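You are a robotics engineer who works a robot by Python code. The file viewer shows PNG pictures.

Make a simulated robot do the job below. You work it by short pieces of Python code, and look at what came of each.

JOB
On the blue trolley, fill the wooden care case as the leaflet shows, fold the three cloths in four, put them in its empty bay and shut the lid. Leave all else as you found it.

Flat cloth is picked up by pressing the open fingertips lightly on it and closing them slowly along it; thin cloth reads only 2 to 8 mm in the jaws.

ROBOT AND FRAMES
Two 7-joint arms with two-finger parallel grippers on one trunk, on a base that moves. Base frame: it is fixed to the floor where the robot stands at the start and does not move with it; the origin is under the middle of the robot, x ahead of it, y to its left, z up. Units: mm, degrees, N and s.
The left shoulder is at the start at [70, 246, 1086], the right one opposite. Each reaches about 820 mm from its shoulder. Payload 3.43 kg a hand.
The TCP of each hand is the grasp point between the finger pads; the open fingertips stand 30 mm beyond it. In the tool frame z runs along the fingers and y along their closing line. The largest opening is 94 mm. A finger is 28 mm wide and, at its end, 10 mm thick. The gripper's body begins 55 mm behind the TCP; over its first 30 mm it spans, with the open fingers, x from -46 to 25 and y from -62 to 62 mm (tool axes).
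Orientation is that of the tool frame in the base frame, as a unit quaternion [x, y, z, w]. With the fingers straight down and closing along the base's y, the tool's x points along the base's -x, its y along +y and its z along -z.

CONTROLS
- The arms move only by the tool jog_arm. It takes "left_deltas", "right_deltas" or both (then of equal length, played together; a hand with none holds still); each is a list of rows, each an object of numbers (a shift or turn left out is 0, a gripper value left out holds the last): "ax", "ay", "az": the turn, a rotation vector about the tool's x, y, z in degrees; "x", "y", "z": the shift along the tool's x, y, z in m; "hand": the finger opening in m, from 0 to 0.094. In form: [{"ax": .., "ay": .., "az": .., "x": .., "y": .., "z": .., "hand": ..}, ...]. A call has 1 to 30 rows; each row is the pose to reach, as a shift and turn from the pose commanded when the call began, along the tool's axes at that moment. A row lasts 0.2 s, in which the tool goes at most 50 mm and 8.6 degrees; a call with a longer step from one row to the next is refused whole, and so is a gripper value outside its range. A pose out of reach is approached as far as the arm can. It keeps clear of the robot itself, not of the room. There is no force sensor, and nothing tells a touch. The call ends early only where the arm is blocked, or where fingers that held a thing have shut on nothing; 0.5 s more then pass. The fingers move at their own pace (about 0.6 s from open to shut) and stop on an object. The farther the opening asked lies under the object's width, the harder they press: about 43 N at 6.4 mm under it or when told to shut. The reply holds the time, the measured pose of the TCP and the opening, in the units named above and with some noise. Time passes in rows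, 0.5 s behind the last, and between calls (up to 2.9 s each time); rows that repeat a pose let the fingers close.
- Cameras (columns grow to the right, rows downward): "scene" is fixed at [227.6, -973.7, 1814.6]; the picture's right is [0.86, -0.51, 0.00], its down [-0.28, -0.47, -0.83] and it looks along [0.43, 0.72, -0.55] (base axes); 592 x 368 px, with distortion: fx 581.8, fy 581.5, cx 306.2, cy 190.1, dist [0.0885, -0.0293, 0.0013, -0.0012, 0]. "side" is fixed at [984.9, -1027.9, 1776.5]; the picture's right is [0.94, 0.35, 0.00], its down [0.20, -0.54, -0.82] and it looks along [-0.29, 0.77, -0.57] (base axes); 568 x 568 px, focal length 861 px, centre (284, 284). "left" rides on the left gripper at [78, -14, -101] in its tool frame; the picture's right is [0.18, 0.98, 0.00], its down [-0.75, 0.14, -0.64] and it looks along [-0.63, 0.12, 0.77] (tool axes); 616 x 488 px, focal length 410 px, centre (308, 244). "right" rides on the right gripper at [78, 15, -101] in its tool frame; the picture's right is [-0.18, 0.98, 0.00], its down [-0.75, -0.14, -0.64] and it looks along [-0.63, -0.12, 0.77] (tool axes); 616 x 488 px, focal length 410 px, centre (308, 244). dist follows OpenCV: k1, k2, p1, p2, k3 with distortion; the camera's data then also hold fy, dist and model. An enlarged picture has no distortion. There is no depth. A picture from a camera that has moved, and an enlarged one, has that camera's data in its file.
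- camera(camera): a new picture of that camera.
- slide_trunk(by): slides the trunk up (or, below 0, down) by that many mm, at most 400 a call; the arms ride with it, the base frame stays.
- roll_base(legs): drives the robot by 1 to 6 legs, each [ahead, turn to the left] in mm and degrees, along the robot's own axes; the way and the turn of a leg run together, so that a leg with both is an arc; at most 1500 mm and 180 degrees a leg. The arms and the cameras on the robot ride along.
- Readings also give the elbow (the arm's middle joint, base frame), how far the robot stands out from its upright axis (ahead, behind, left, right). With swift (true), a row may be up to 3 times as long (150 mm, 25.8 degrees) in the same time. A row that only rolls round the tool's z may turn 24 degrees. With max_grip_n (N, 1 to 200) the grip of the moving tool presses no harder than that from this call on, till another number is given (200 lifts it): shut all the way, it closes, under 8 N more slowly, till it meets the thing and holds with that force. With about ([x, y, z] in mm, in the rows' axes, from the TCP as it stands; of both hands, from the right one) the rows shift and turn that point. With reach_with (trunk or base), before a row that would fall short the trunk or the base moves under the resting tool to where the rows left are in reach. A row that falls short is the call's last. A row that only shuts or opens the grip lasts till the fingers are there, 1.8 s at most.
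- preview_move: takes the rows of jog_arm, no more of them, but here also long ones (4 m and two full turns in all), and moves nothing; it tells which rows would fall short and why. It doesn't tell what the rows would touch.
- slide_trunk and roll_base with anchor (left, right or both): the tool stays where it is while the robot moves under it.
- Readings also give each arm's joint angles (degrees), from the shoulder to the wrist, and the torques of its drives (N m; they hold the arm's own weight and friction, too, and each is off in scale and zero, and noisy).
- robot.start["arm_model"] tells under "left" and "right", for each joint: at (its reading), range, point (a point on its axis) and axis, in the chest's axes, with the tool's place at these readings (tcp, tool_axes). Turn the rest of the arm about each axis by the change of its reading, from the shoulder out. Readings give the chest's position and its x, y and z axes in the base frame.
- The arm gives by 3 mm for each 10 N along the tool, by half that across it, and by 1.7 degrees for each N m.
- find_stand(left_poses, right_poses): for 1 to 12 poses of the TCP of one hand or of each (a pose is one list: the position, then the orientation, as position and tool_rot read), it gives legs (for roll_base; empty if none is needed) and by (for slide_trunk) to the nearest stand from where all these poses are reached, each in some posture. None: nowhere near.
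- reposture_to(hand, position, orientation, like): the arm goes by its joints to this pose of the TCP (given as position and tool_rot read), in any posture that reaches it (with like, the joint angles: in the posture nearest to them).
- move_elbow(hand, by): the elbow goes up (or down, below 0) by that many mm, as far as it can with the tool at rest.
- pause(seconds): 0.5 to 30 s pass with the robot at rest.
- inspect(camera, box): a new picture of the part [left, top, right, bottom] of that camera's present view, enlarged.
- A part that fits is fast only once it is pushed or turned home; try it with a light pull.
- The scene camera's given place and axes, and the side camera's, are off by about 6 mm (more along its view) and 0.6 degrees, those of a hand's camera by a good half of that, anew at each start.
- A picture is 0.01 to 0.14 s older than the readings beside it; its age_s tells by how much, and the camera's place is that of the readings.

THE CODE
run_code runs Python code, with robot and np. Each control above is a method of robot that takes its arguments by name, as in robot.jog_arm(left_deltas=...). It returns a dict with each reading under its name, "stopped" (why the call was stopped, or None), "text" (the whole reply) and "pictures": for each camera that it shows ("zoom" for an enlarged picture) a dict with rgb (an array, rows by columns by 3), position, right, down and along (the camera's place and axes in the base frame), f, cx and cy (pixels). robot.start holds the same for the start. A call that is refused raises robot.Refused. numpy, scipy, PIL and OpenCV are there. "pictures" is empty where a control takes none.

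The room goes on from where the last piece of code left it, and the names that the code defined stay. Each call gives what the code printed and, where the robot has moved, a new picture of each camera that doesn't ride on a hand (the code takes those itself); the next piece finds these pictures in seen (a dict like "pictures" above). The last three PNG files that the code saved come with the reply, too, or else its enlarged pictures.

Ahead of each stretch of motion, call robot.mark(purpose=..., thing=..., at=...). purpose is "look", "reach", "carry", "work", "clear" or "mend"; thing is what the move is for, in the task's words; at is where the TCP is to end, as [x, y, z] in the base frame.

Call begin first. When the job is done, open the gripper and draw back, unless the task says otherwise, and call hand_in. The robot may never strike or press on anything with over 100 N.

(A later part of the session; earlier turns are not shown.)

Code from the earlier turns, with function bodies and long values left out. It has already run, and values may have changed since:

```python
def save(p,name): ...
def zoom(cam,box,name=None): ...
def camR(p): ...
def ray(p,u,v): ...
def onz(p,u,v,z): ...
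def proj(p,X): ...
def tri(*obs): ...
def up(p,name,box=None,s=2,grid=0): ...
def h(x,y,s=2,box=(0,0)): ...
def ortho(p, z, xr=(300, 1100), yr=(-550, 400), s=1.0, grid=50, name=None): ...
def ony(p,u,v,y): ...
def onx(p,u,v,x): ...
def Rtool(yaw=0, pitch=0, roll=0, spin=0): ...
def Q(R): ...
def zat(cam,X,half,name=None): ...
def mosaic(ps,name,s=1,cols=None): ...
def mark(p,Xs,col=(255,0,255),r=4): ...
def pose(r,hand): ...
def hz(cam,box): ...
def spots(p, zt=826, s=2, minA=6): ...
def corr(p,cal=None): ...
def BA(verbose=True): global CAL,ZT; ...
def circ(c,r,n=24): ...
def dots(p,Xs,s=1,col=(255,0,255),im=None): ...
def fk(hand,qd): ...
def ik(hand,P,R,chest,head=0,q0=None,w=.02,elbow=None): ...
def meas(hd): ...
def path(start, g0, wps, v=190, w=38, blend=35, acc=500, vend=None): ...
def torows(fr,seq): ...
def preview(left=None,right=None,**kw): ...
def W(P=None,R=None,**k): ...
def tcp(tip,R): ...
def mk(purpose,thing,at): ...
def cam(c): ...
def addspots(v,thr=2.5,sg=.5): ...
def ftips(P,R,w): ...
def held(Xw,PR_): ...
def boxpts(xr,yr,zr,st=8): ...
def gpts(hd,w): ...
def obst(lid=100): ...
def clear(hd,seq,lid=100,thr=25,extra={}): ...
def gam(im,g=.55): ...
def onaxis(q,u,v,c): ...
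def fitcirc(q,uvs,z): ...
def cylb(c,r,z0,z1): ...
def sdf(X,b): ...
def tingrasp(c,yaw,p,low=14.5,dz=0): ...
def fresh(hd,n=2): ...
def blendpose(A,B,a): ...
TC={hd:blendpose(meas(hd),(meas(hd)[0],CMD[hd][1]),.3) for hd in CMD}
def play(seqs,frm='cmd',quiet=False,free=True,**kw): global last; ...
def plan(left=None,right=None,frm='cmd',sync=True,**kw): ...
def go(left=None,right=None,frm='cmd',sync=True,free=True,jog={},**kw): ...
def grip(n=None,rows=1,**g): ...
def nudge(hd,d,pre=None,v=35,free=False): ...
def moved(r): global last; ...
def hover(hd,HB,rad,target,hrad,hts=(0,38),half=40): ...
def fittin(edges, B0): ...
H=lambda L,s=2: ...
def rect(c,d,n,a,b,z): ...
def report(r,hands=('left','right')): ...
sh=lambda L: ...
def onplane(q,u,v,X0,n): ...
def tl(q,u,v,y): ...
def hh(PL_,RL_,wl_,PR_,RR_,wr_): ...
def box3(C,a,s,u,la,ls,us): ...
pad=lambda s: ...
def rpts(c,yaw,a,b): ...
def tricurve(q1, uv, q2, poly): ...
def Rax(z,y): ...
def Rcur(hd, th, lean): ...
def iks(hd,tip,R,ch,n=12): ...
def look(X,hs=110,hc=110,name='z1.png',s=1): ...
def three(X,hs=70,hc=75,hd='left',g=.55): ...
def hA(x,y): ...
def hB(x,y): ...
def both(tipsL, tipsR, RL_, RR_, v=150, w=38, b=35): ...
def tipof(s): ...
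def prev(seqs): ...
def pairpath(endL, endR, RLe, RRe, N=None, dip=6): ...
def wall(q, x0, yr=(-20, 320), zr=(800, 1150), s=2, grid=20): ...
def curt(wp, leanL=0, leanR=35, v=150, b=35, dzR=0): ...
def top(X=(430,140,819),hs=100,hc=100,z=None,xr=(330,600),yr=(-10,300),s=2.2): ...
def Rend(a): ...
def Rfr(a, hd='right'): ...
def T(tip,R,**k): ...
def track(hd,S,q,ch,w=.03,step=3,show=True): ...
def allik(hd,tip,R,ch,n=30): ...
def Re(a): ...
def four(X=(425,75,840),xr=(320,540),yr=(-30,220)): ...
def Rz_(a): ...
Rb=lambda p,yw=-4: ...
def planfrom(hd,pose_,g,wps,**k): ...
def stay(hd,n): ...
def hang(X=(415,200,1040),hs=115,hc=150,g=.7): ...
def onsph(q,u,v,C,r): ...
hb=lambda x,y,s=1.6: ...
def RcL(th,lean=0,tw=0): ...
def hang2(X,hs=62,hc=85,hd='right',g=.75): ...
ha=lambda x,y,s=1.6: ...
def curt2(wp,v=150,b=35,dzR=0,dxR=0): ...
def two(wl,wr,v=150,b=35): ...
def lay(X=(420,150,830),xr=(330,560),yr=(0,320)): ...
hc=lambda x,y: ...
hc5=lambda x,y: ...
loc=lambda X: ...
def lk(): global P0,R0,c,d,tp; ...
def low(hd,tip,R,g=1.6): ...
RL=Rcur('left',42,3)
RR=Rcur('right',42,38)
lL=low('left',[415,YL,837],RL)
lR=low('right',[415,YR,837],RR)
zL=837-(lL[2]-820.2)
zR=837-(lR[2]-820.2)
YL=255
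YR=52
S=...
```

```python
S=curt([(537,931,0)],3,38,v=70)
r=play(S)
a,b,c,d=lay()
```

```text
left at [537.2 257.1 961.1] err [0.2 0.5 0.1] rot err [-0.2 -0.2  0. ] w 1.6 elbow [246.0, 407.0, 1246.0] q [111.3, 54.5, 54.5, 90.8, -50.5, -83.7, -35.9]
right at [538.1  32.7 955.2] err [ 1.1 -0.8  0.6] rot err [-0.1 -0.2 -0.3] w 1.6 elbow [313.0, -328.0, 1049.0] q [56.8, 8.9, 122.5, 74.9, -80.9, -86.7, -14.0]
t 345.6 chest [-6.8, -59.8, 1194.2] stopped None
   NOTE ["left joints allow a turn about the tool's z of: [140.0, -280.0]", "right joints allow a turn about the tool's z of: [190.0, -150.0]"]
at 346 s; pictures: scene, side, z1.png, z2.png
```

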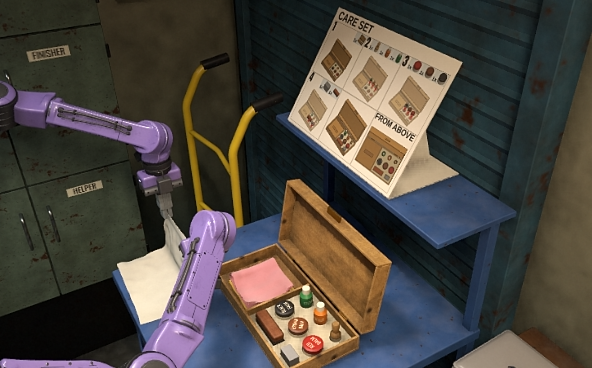

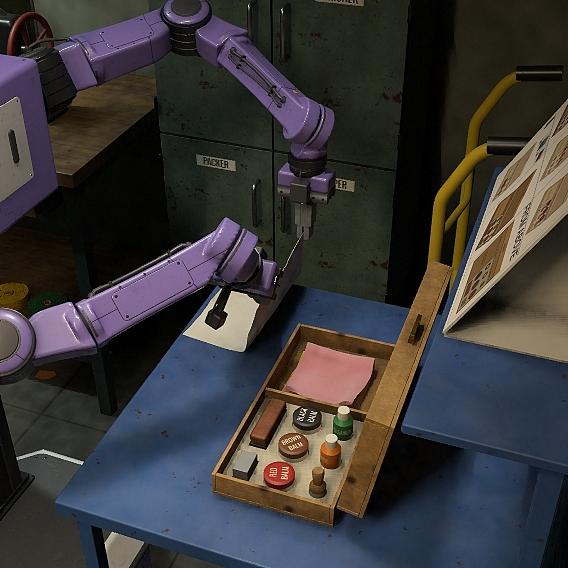

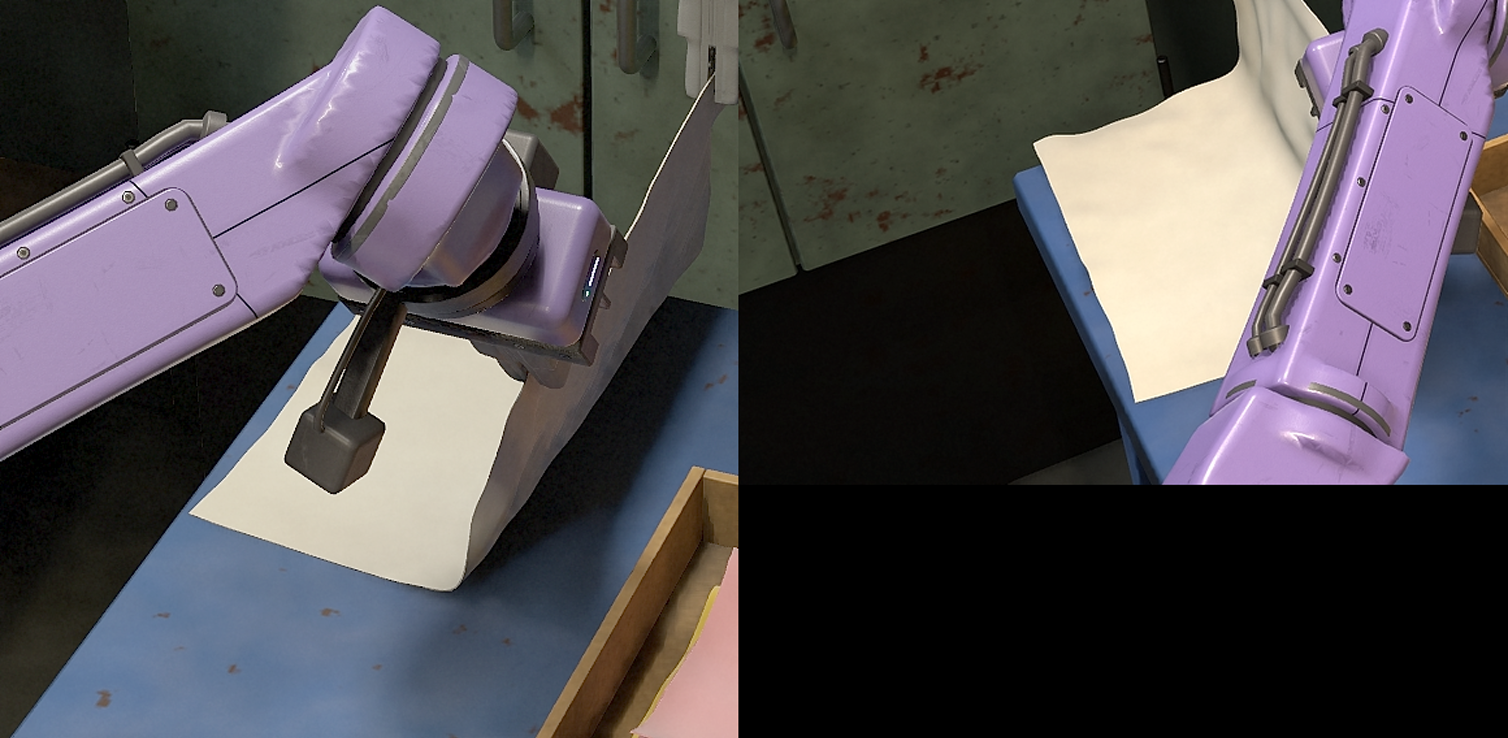

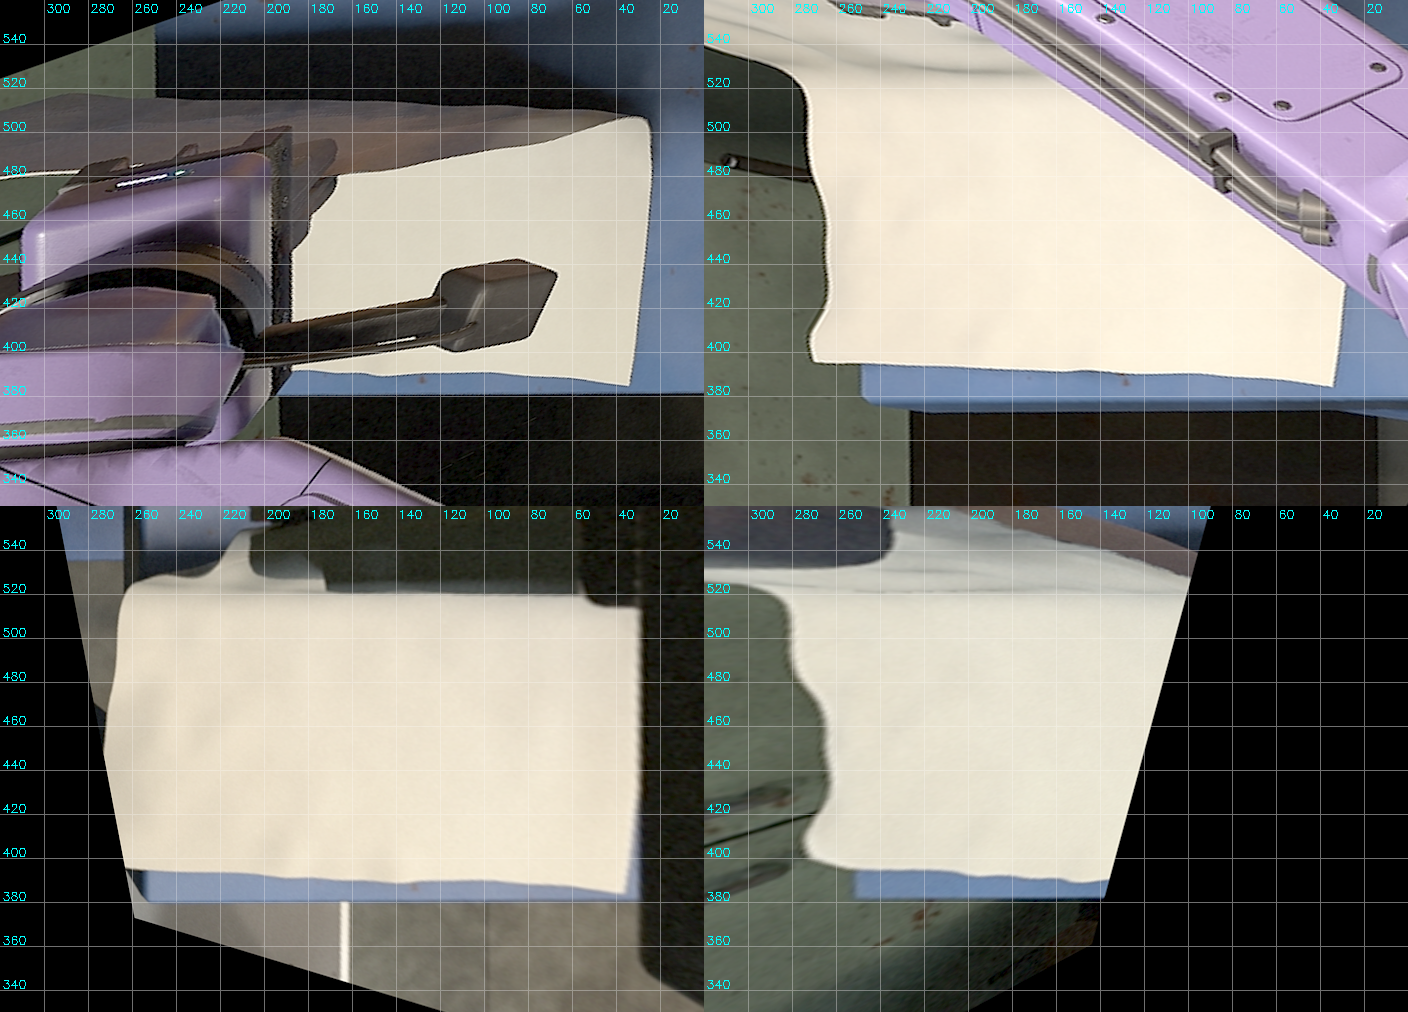

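```python
YL=257;YR=55
tl=[(505,926,8),(468,898,25),(435,860,36),(413,832,40)];tr=[(492,927,6),(449,902,20),(415,866,30),(392,838,32)]
S=both([[x,YL,z] for x,z,t in tl],[[x,YR,z] for x,z,t in tr],[Rcur('left',t,3) for x,z,t in tl],[Rcur('right',t,38) for x,z,t in tr],v=120,b=30)
prev(S)
for hd in S: clear(hd,S[hd],extra={},thr=15)
mk('work','fold the white cloth in half',S['left'][-1][0])
r=play(S)
a,b,c,d=lay()
```

```text
9 rows: every row is in reach
left 9 rows; near: {('fing', 'table'): (6.6, 8)}
right 9 rows; near: {('fing', 'table'): (6.1, 8)}
left at [393.3 258.6 854.5] err [-0.4  0.  -0.4] rot err [ 0.1  0.1 -0. ] w 1.6 elbow [69.0, 476.0, 1169.0] q [103.0, 93.8, 34.8, 135.3, -155.1, -48.2, 0.8]
right at [379.4  35.9 857.9] err [-0.1 -0.6 -0.1] rot err [0.  0.2 0.2] w 1.6 elbow [205.0, -402.0, 959.0] q [29.6, 24.7, 107.5, 114.7, -145.6, -63.1, -3.2]
t 348.4 chest [-6.7, -59.9, 1193.5] stopped None
   NOTE ["left joints allow a turn about the tool's z of: [170.0, -220.0]", "right joints allow a turn about the tool's z of: [140.0, -250.0]"]
at 348 s; pictures: scene, side, z1.png, z2.png
```

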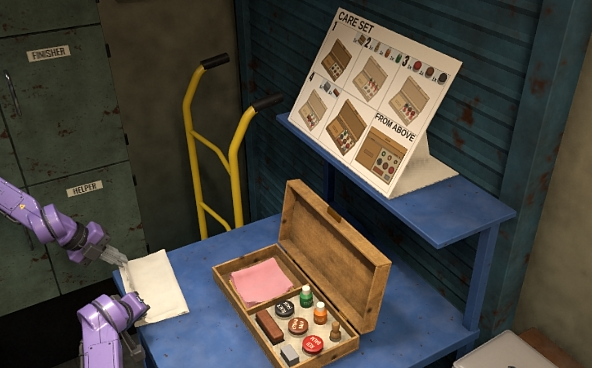

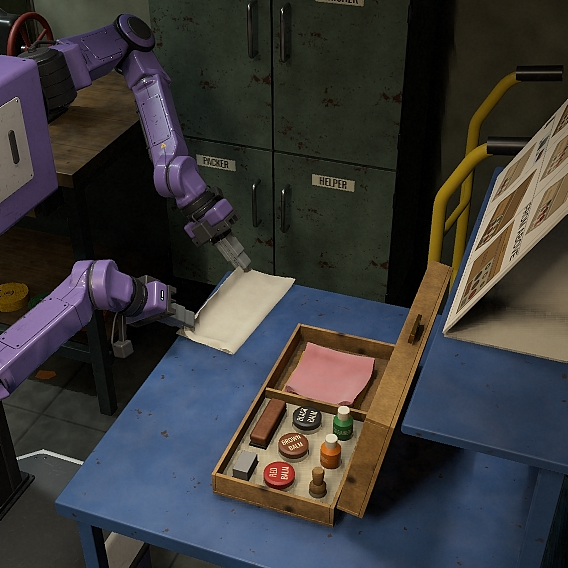

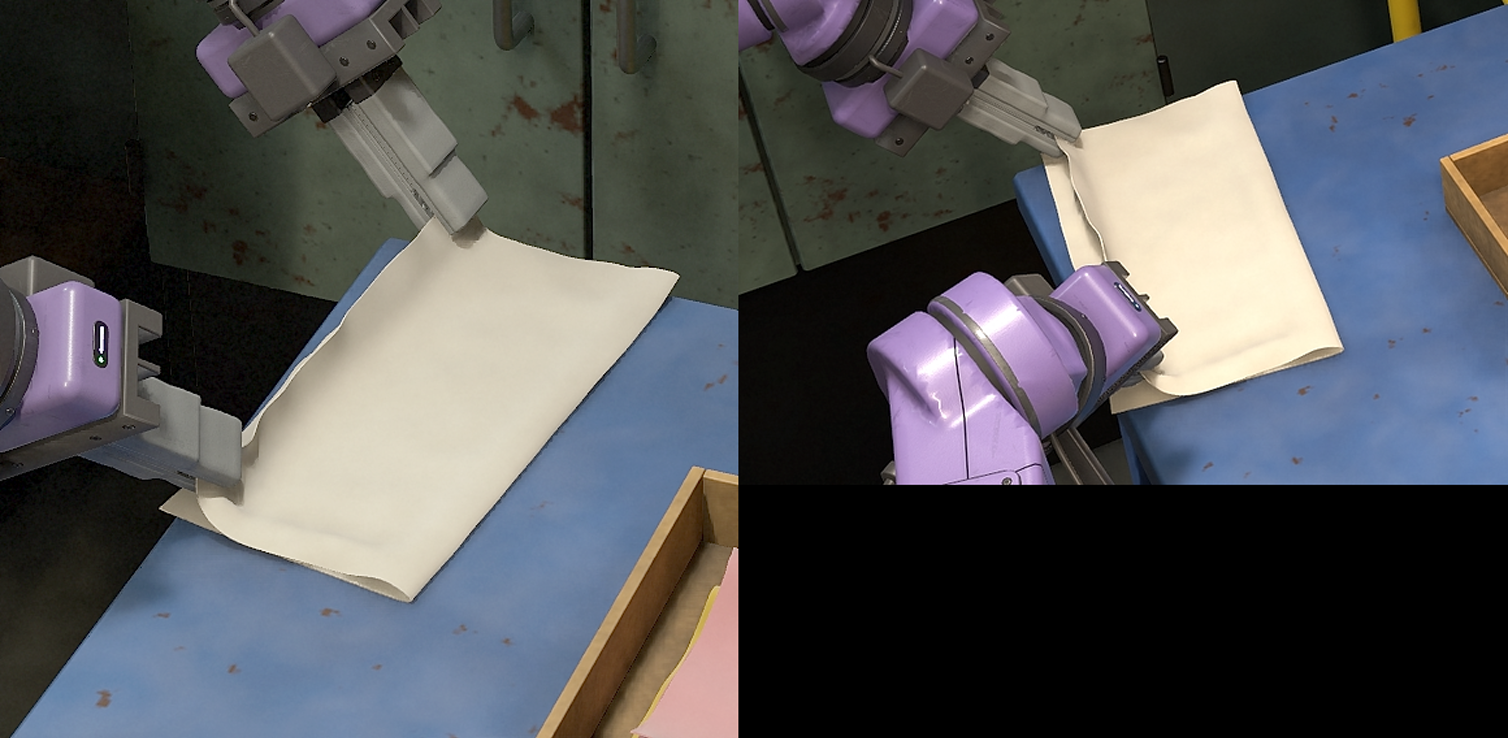

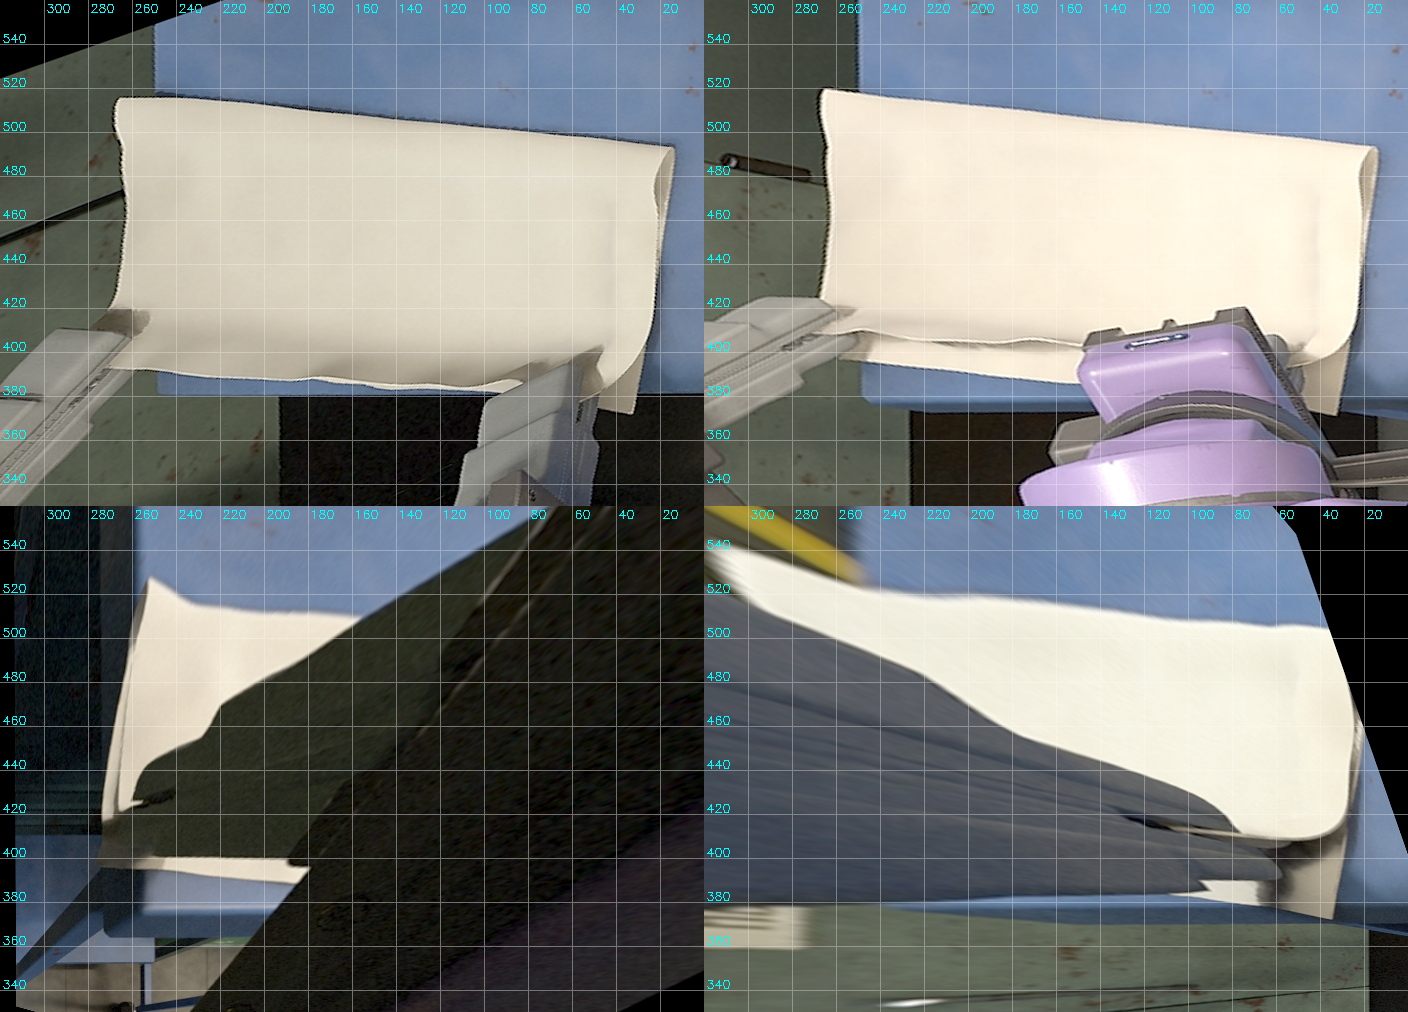

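```python
RL=Rcur('left',40,3);RR=Rcur('right',32,38)
zL=832-(low('left',[413,YL,832],RL)[2]-820.6);zR=838-(low('right',[392,YR,838],RR)[2]-821.5);print(zL,zR)
S=both([[412,YL,zL],[383,252.5,zL+.5]],[[391.5,YR,zR],[385,50,zR]],[RL,RL],[RR,RR],v=50,b=1)
r=play(S,free=False)
a,b,c,d=lay()
```

```text
828.1033895429879 834.5326756420935
left at [363.6 253.9 852. ] err [-0.1 -0.2  0.4] rot err [ 0.2  0.  -0.1] w 1.6 elbow [40.0, 474.0, 1163.0] q [101.0, 99.3, 33.1, 139.3, -159.9, -49.2, 0.1]
right at [372.1  31.2 855. ] err [-0.4 -0.3  0.4] rot err [0.  0.2 0.2] w 1.6 elbow [201.0, -408.0, 959.0] q [28.8, 25.9, 107.0, 115.9, -146.6, -62.7, -2.7]
t 349.7 chest [-7.1, -59.9, 1193.5] stopped None
   NOTE ["left joints allow a turn about the tool's z of: [180.0, -220.0]", "right joints allow a turn about the tool's z of: [140.0, -250.0]"]
at 350 s; pictures: scene, side, z1.png, z2.png
```

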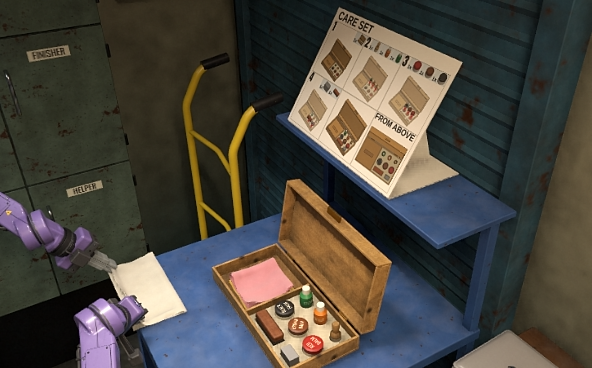

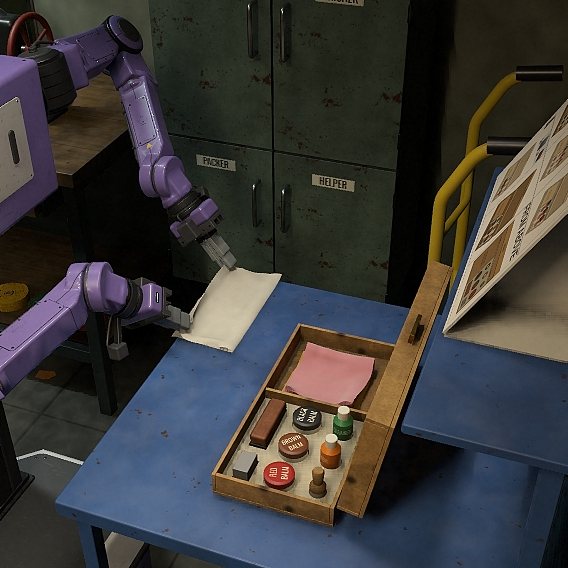

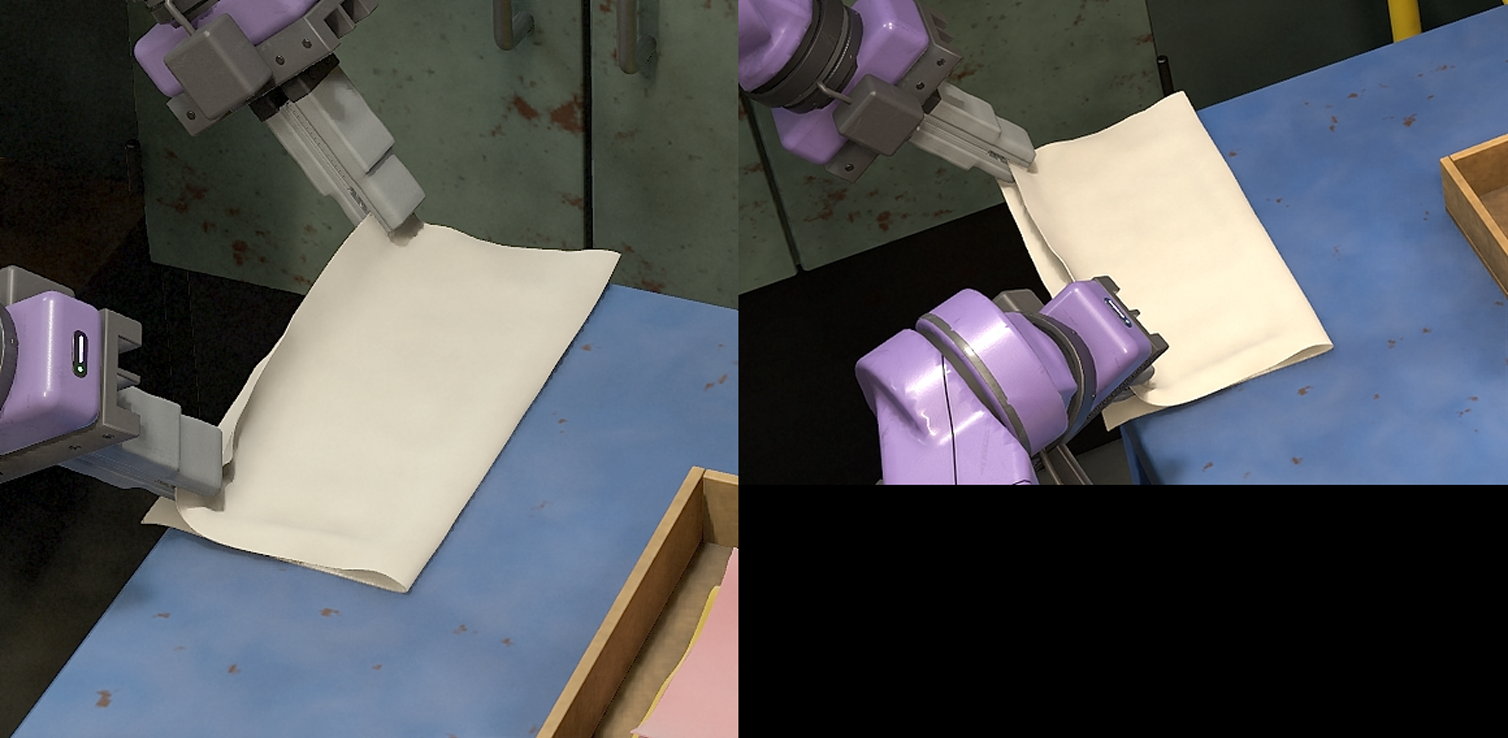

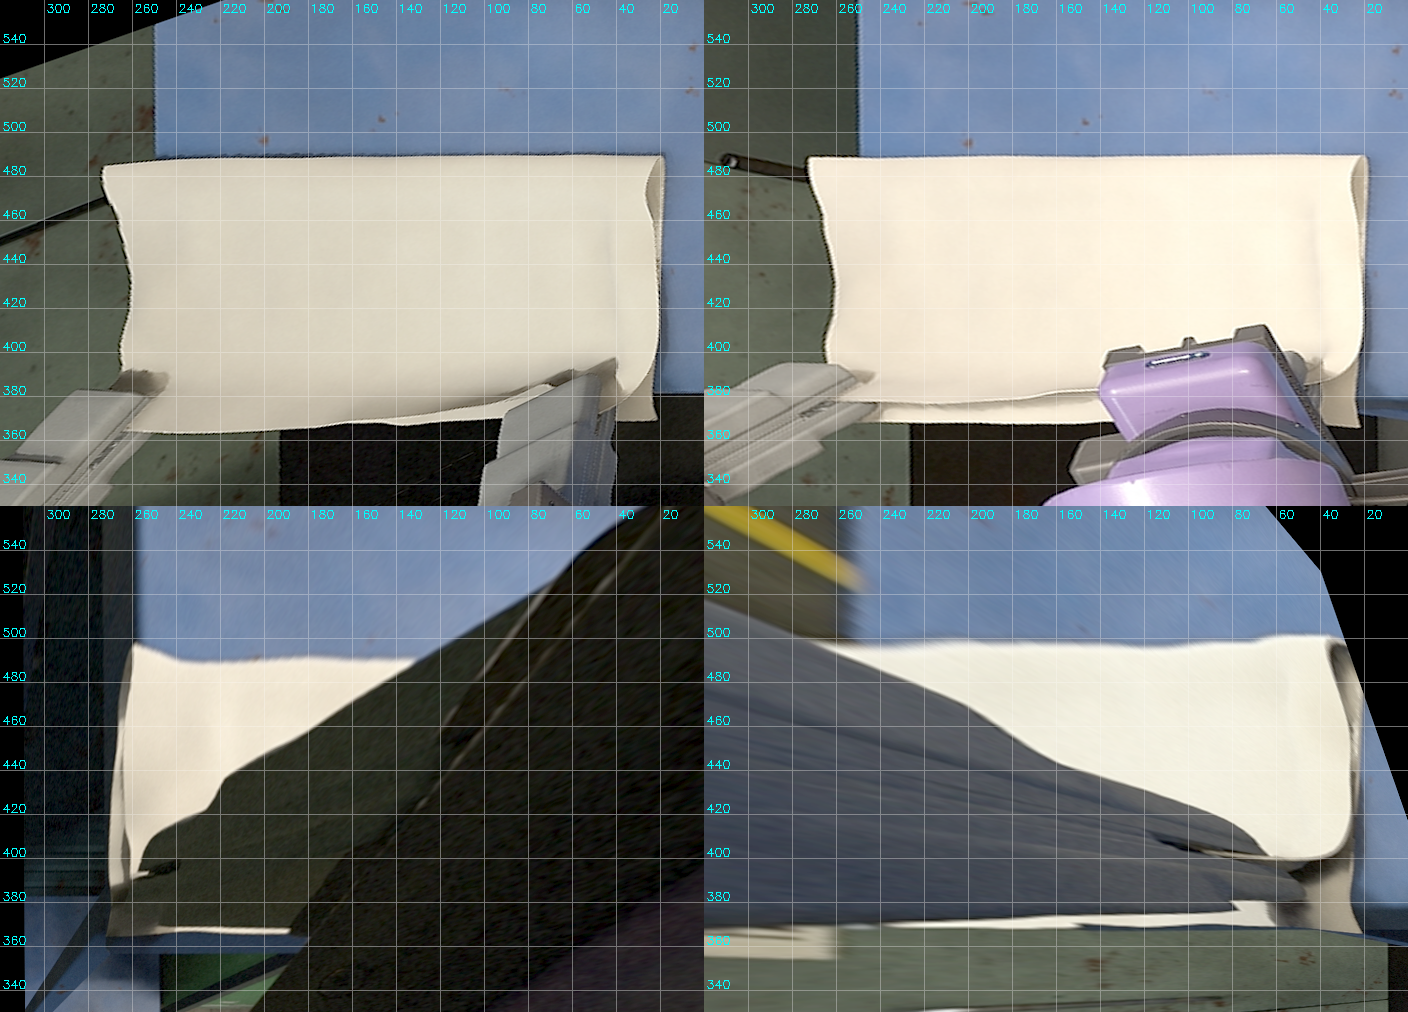

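```python
XG=419
tl_=tipof(TC['left']);tr_=tipof(TC['right']);RL=TC['left'][1];RR=TC['right'][1]
wl=[T(tl_+[-1,0,7],RL,g=12,v=30,b=0),T(tl_+[-1,0,7]-34*RL[:,2]+[-6,0,-4],RL,g=12,v=90,b=10),T([398,292,868],Re(58),g=24),T([XG,290,826],Re(20),g=34)]
wr=[T(tr_+[-1,0,6],RR,g=12,v=30,b=0),T(tr_+[-1,0,6]-36*RR[:,2]+[-10,0,-5],RR,g=12,v=90,b=10),T([318,-30,835],Rfr(22),g=30)]
S=plan(left=wl,right=wr,sync=False);prev({hd:list(s)+[s[-1]]*(max(map(len,S.values()))-len(s)) for hd,s in S.items()})
for hd in S: clear(hd,S[hd],extra={},thr=15);print([round(s[2]) for s in S[hd]]);print([tipof(s).round().tolist() for s in S[hd][:7]])
```

```text
24 rows: left hand would fall short: row 3, 4, 5, 6 (row 3: joint 4 at its end (1 is at the shoulder); short by 7.0 mm and 0.0 degrees; another posture of the arm reaches the last pose; with reach_with the robot looks for a place from which the rows are in reach)
left 24 rows; near: {('fing', 'table'): (9.7, 0)}
[8, 12, 12, 12, 13, 14, 15, 16, 16, 17, 18, 19, 20, 20, 21, 22, 23, 24, 25, 27, 29, 31, 33, 34]
[[382.0, 252.0, 833.0], [376.0, 253.0, 840.0], [362.0, 254.0, 851.0], [356.0, 256.0, 857.0], [358.0, 259.0, 857.0], [361.0, 263.0, 857.0], [363.0, 266.0, 857.0]]
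right 11 rows; near: {('fing', 'table'): (6.2, 0)}
[10, 12, 12, 13, 15, 18, 21, 23, 26, 28, 30]
[[384.0, 50.0, 839.0], [377.0, 44.0, 846.0], [366.0, 34.0, 854.0], [357.0, 25.0, 857.0], [352.0, 17.0, 854.0], [347.0, 9.0, 849.0], [341.0, 1.0, 846.0]]
at 350 s; pictures: scene, side
```

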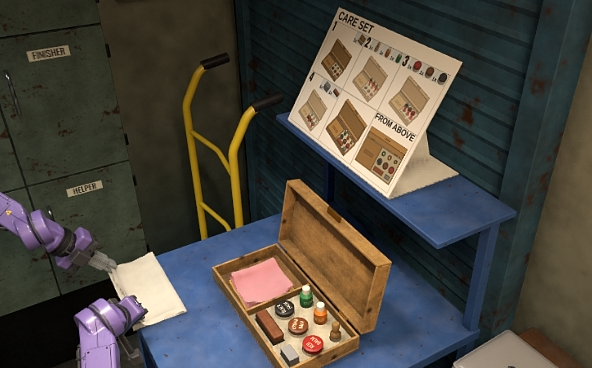

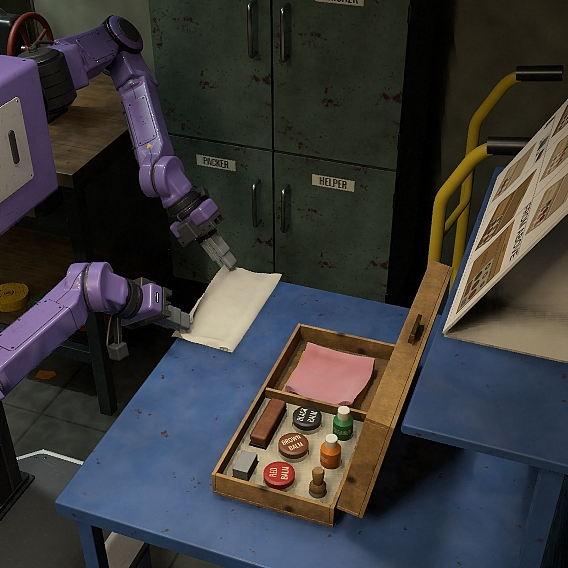

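```python
wl=[T(tl_+[-1,0,6],RL,g=12,v=30,b=0),T([366,284,846],Rcur('left',42,6),g=12,v=80,b=10),T([400,296,862],Re(58),g=24),T([XG,290,826],Re(20),g=34)]
S=plan(left=wl,right=wr,sync=False);S={hd:list(s)+[s[-1]]*(max(map(len,S.values()))-len(s)) for hd,s in S.items()}
r_=robot.preview_move(**{hd+'_deltas':torows(TC[hd],s) for hd,s in S.items()});print(r_['text'])
for hd in S: clear(hd,S[hd],extra={},thr=15)
if 'every row' in r_['text']:
    mk('reach','white cloth, left end',S['left'][-1][0])
    r=play(S)
    a,b,c,d=lay()
```

```text
every row is in reach
left 24 rows; near: {('fing', 'table'): (9.7, 0)}
right 24 rows; near: {('fing', 'table'): (6.2, 0)}
left at [419.3 318.7 836.5] err [0.3 0.5 0.2] rot err [-0.   0.1  0.1] w 34.1 elbow [189.0, 443.0, 1141.0] q [73.7, 67.4, 56.0, 66.4, 27.7, -95.2, -17.7]
right at [290.4 -30.1 845.7] err [ 0.2 -0.1 -0.5] rot err [-0.   0.2  0.2] w 28.6 elbow [221.0, -347.0, 954.0] q [35.5, 13.4, 70.1, 113.4, -163.7, -139.2, 63.2]
t 355.7 chest [-6.9, -59.8, 1194.0] stopped None
   NOTE ["left joints allow a turn about the tool's z of: [160.0, -200.0]", "right joints allow a turn about the tool's z of: [110.0, -290.0]"]
at 356 s; pictures: scene, side, z1.png, z2.png
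```

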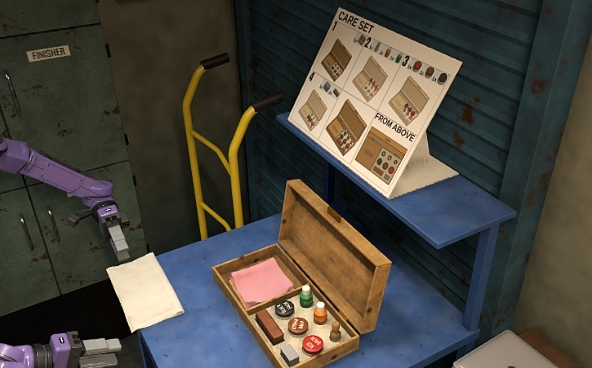

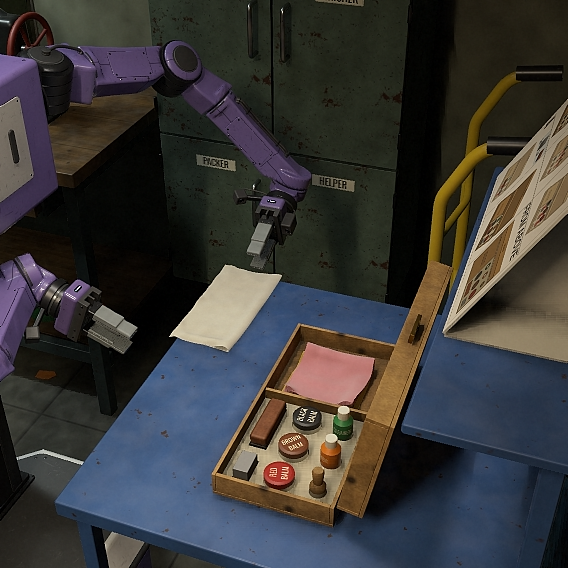

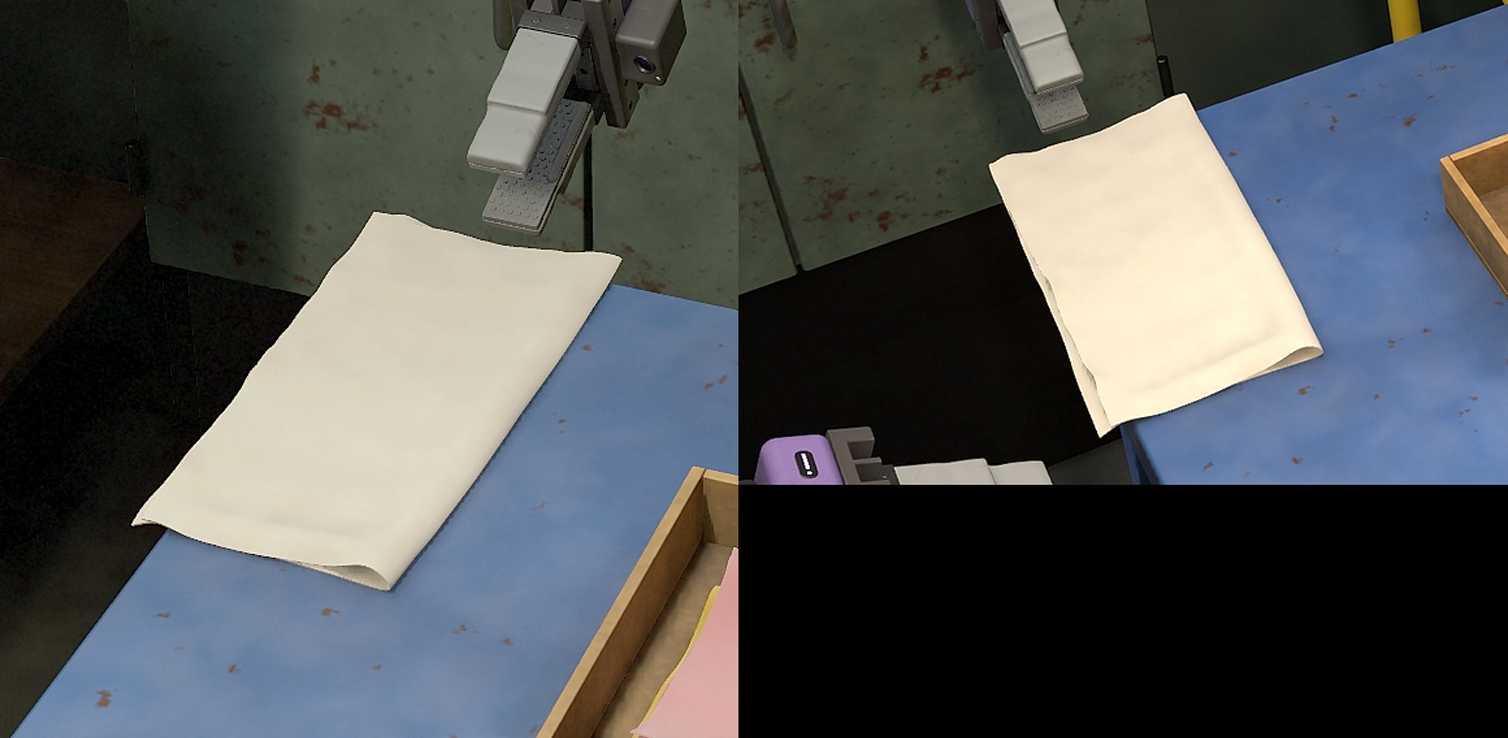

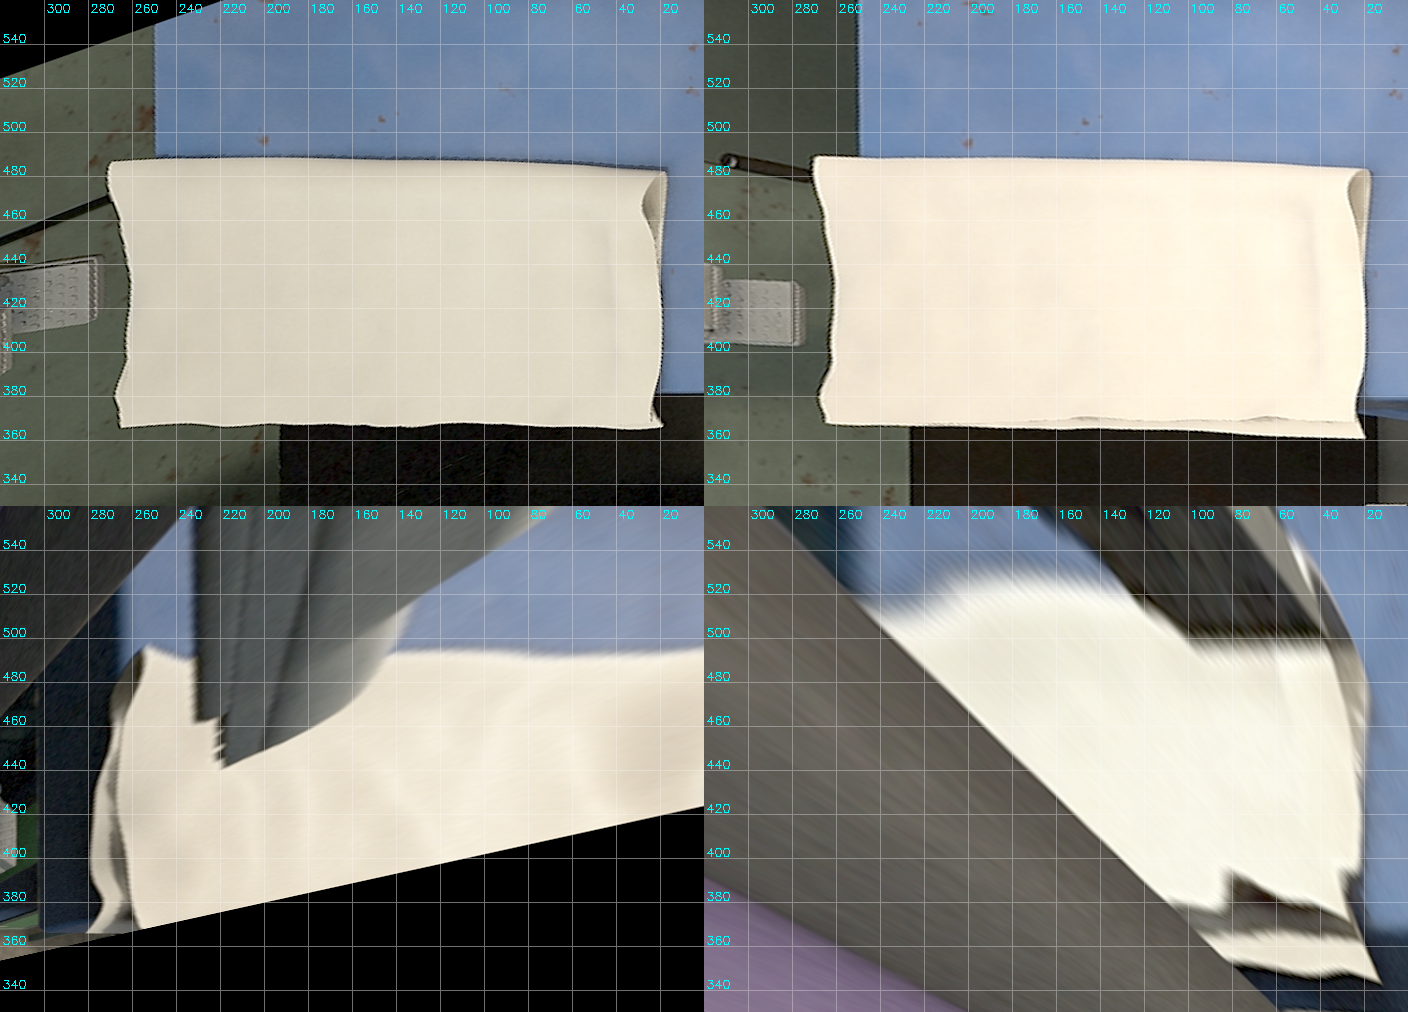

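```python
r=go(left=[T([XG,254.5,821.5],Re(20),g=34,v=70)],free=False)
c=corr(hz('left',[200,60,440,250]));a=corr(zat('side',(420,250,825),30));mosaic([gam(c['rgb'],.7),gam(a['rgb'],.7)],'z1.png',1.4)
```

```text
left at [418.9 282.1 831.5] err [-0.1 -0.6 -0.3] rot err [-0.   0.1  0.1] w 34.1 elbow [187.0, 444.0, 1140.0] q [72.3, 67.8, 58.8, 72.7, 23.0, -87.1, -19.7]
t 357.0 chest [-6.9, -59.7, 1194.7] stopped None
   NOTE ["left joints allow a turn about the tool's z of: [160.0, -210.0]"]
at 357 s; pictures: scene, side, z1.png
```

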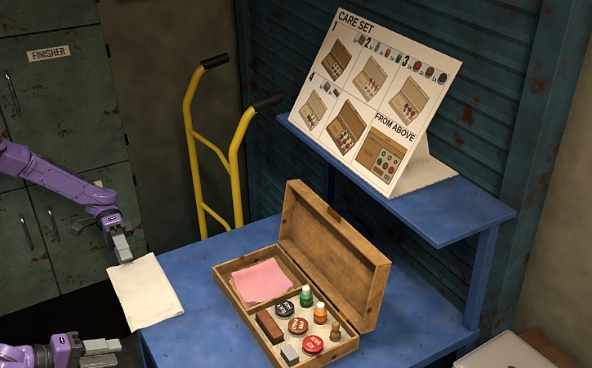

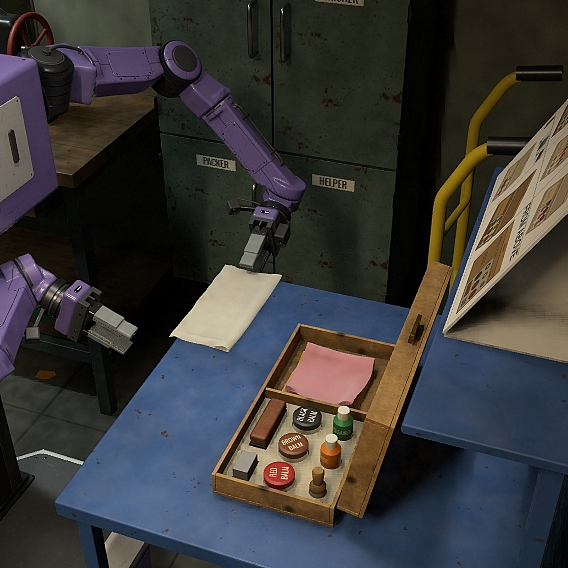

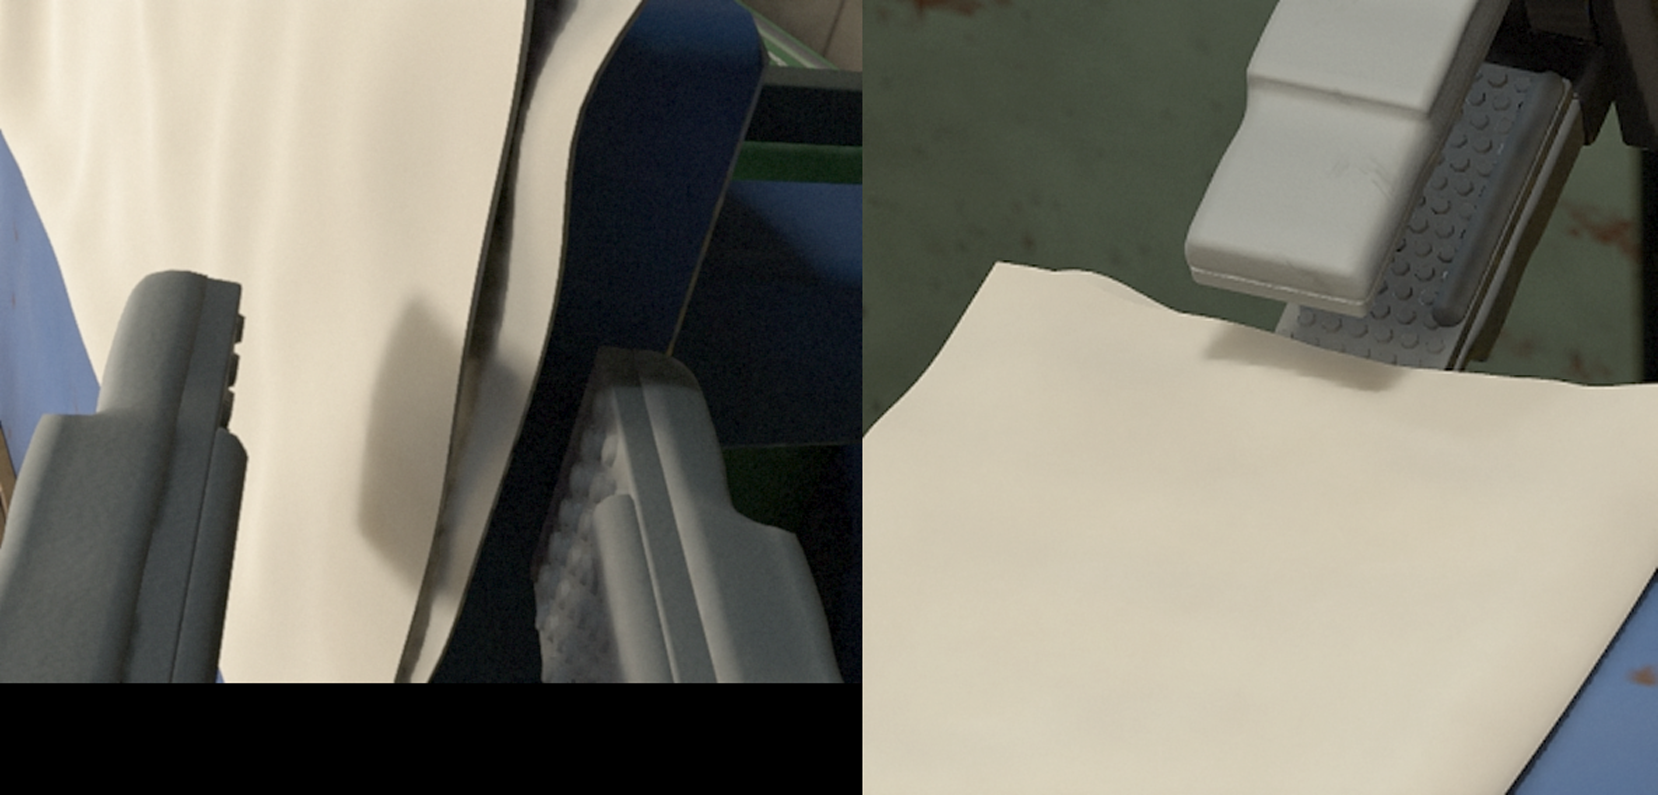

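```python
XG=412
Rg=Re(20);P1=tcp([XG,254.3,821.5],Rg)
r=play({'left':[((TC['left'][0]+P1)/2,Rg,34.),(P1,Rg,30.),(P1+[0,0,1.5],Rg,10.),(P1+[0,0,3.5],Rg,0.),(P1+[0,0,3.5],Rg,0.)]},free=False)
arc=[(252,840,27),(228,871,52),(192,908,82),(145,928,100),(105,896,122),(68,864,132),(46,845,136),(33,837,136)]
S=plan(left=[T([XG,y,z],Re(a_)) for y,z,a_ in arc],v=150);prev(S);clear('left',S['left'],extra={},thr=15)
print(min(hh(*l,*TC['right'],30) for l in S['left']))
c=corr(hz('left',[200,60,440,250]));a=corr(zat('side',(420,250,825),30));mosaic([gam(c['rgb'],.7),gam(a['rgb'],.7)],'z1.png',1.4)
```

```text
left at [411.4 282.6 835.3] err [-0.6  0.1  0. ] rot err [-0.   0.1  0.1] w 2.1 elbow [180.0, 448.0, 1144.0] q [73.2, 69.7, 58.3, 75.2, 21.8, -86.2, -19.8]
t 358.4 chest [-7.0, -59.7, 1194.7] stopped None
   NOTE ["left joints allow a turn about the tool's z of: [160.0, -210.0]"]
19 rows: every row is in reach
left 19 rows; near: {('fing', 'table'): (6.4, 0)}
40.4
at 358 s; pictures: scene, side, z1.png
```

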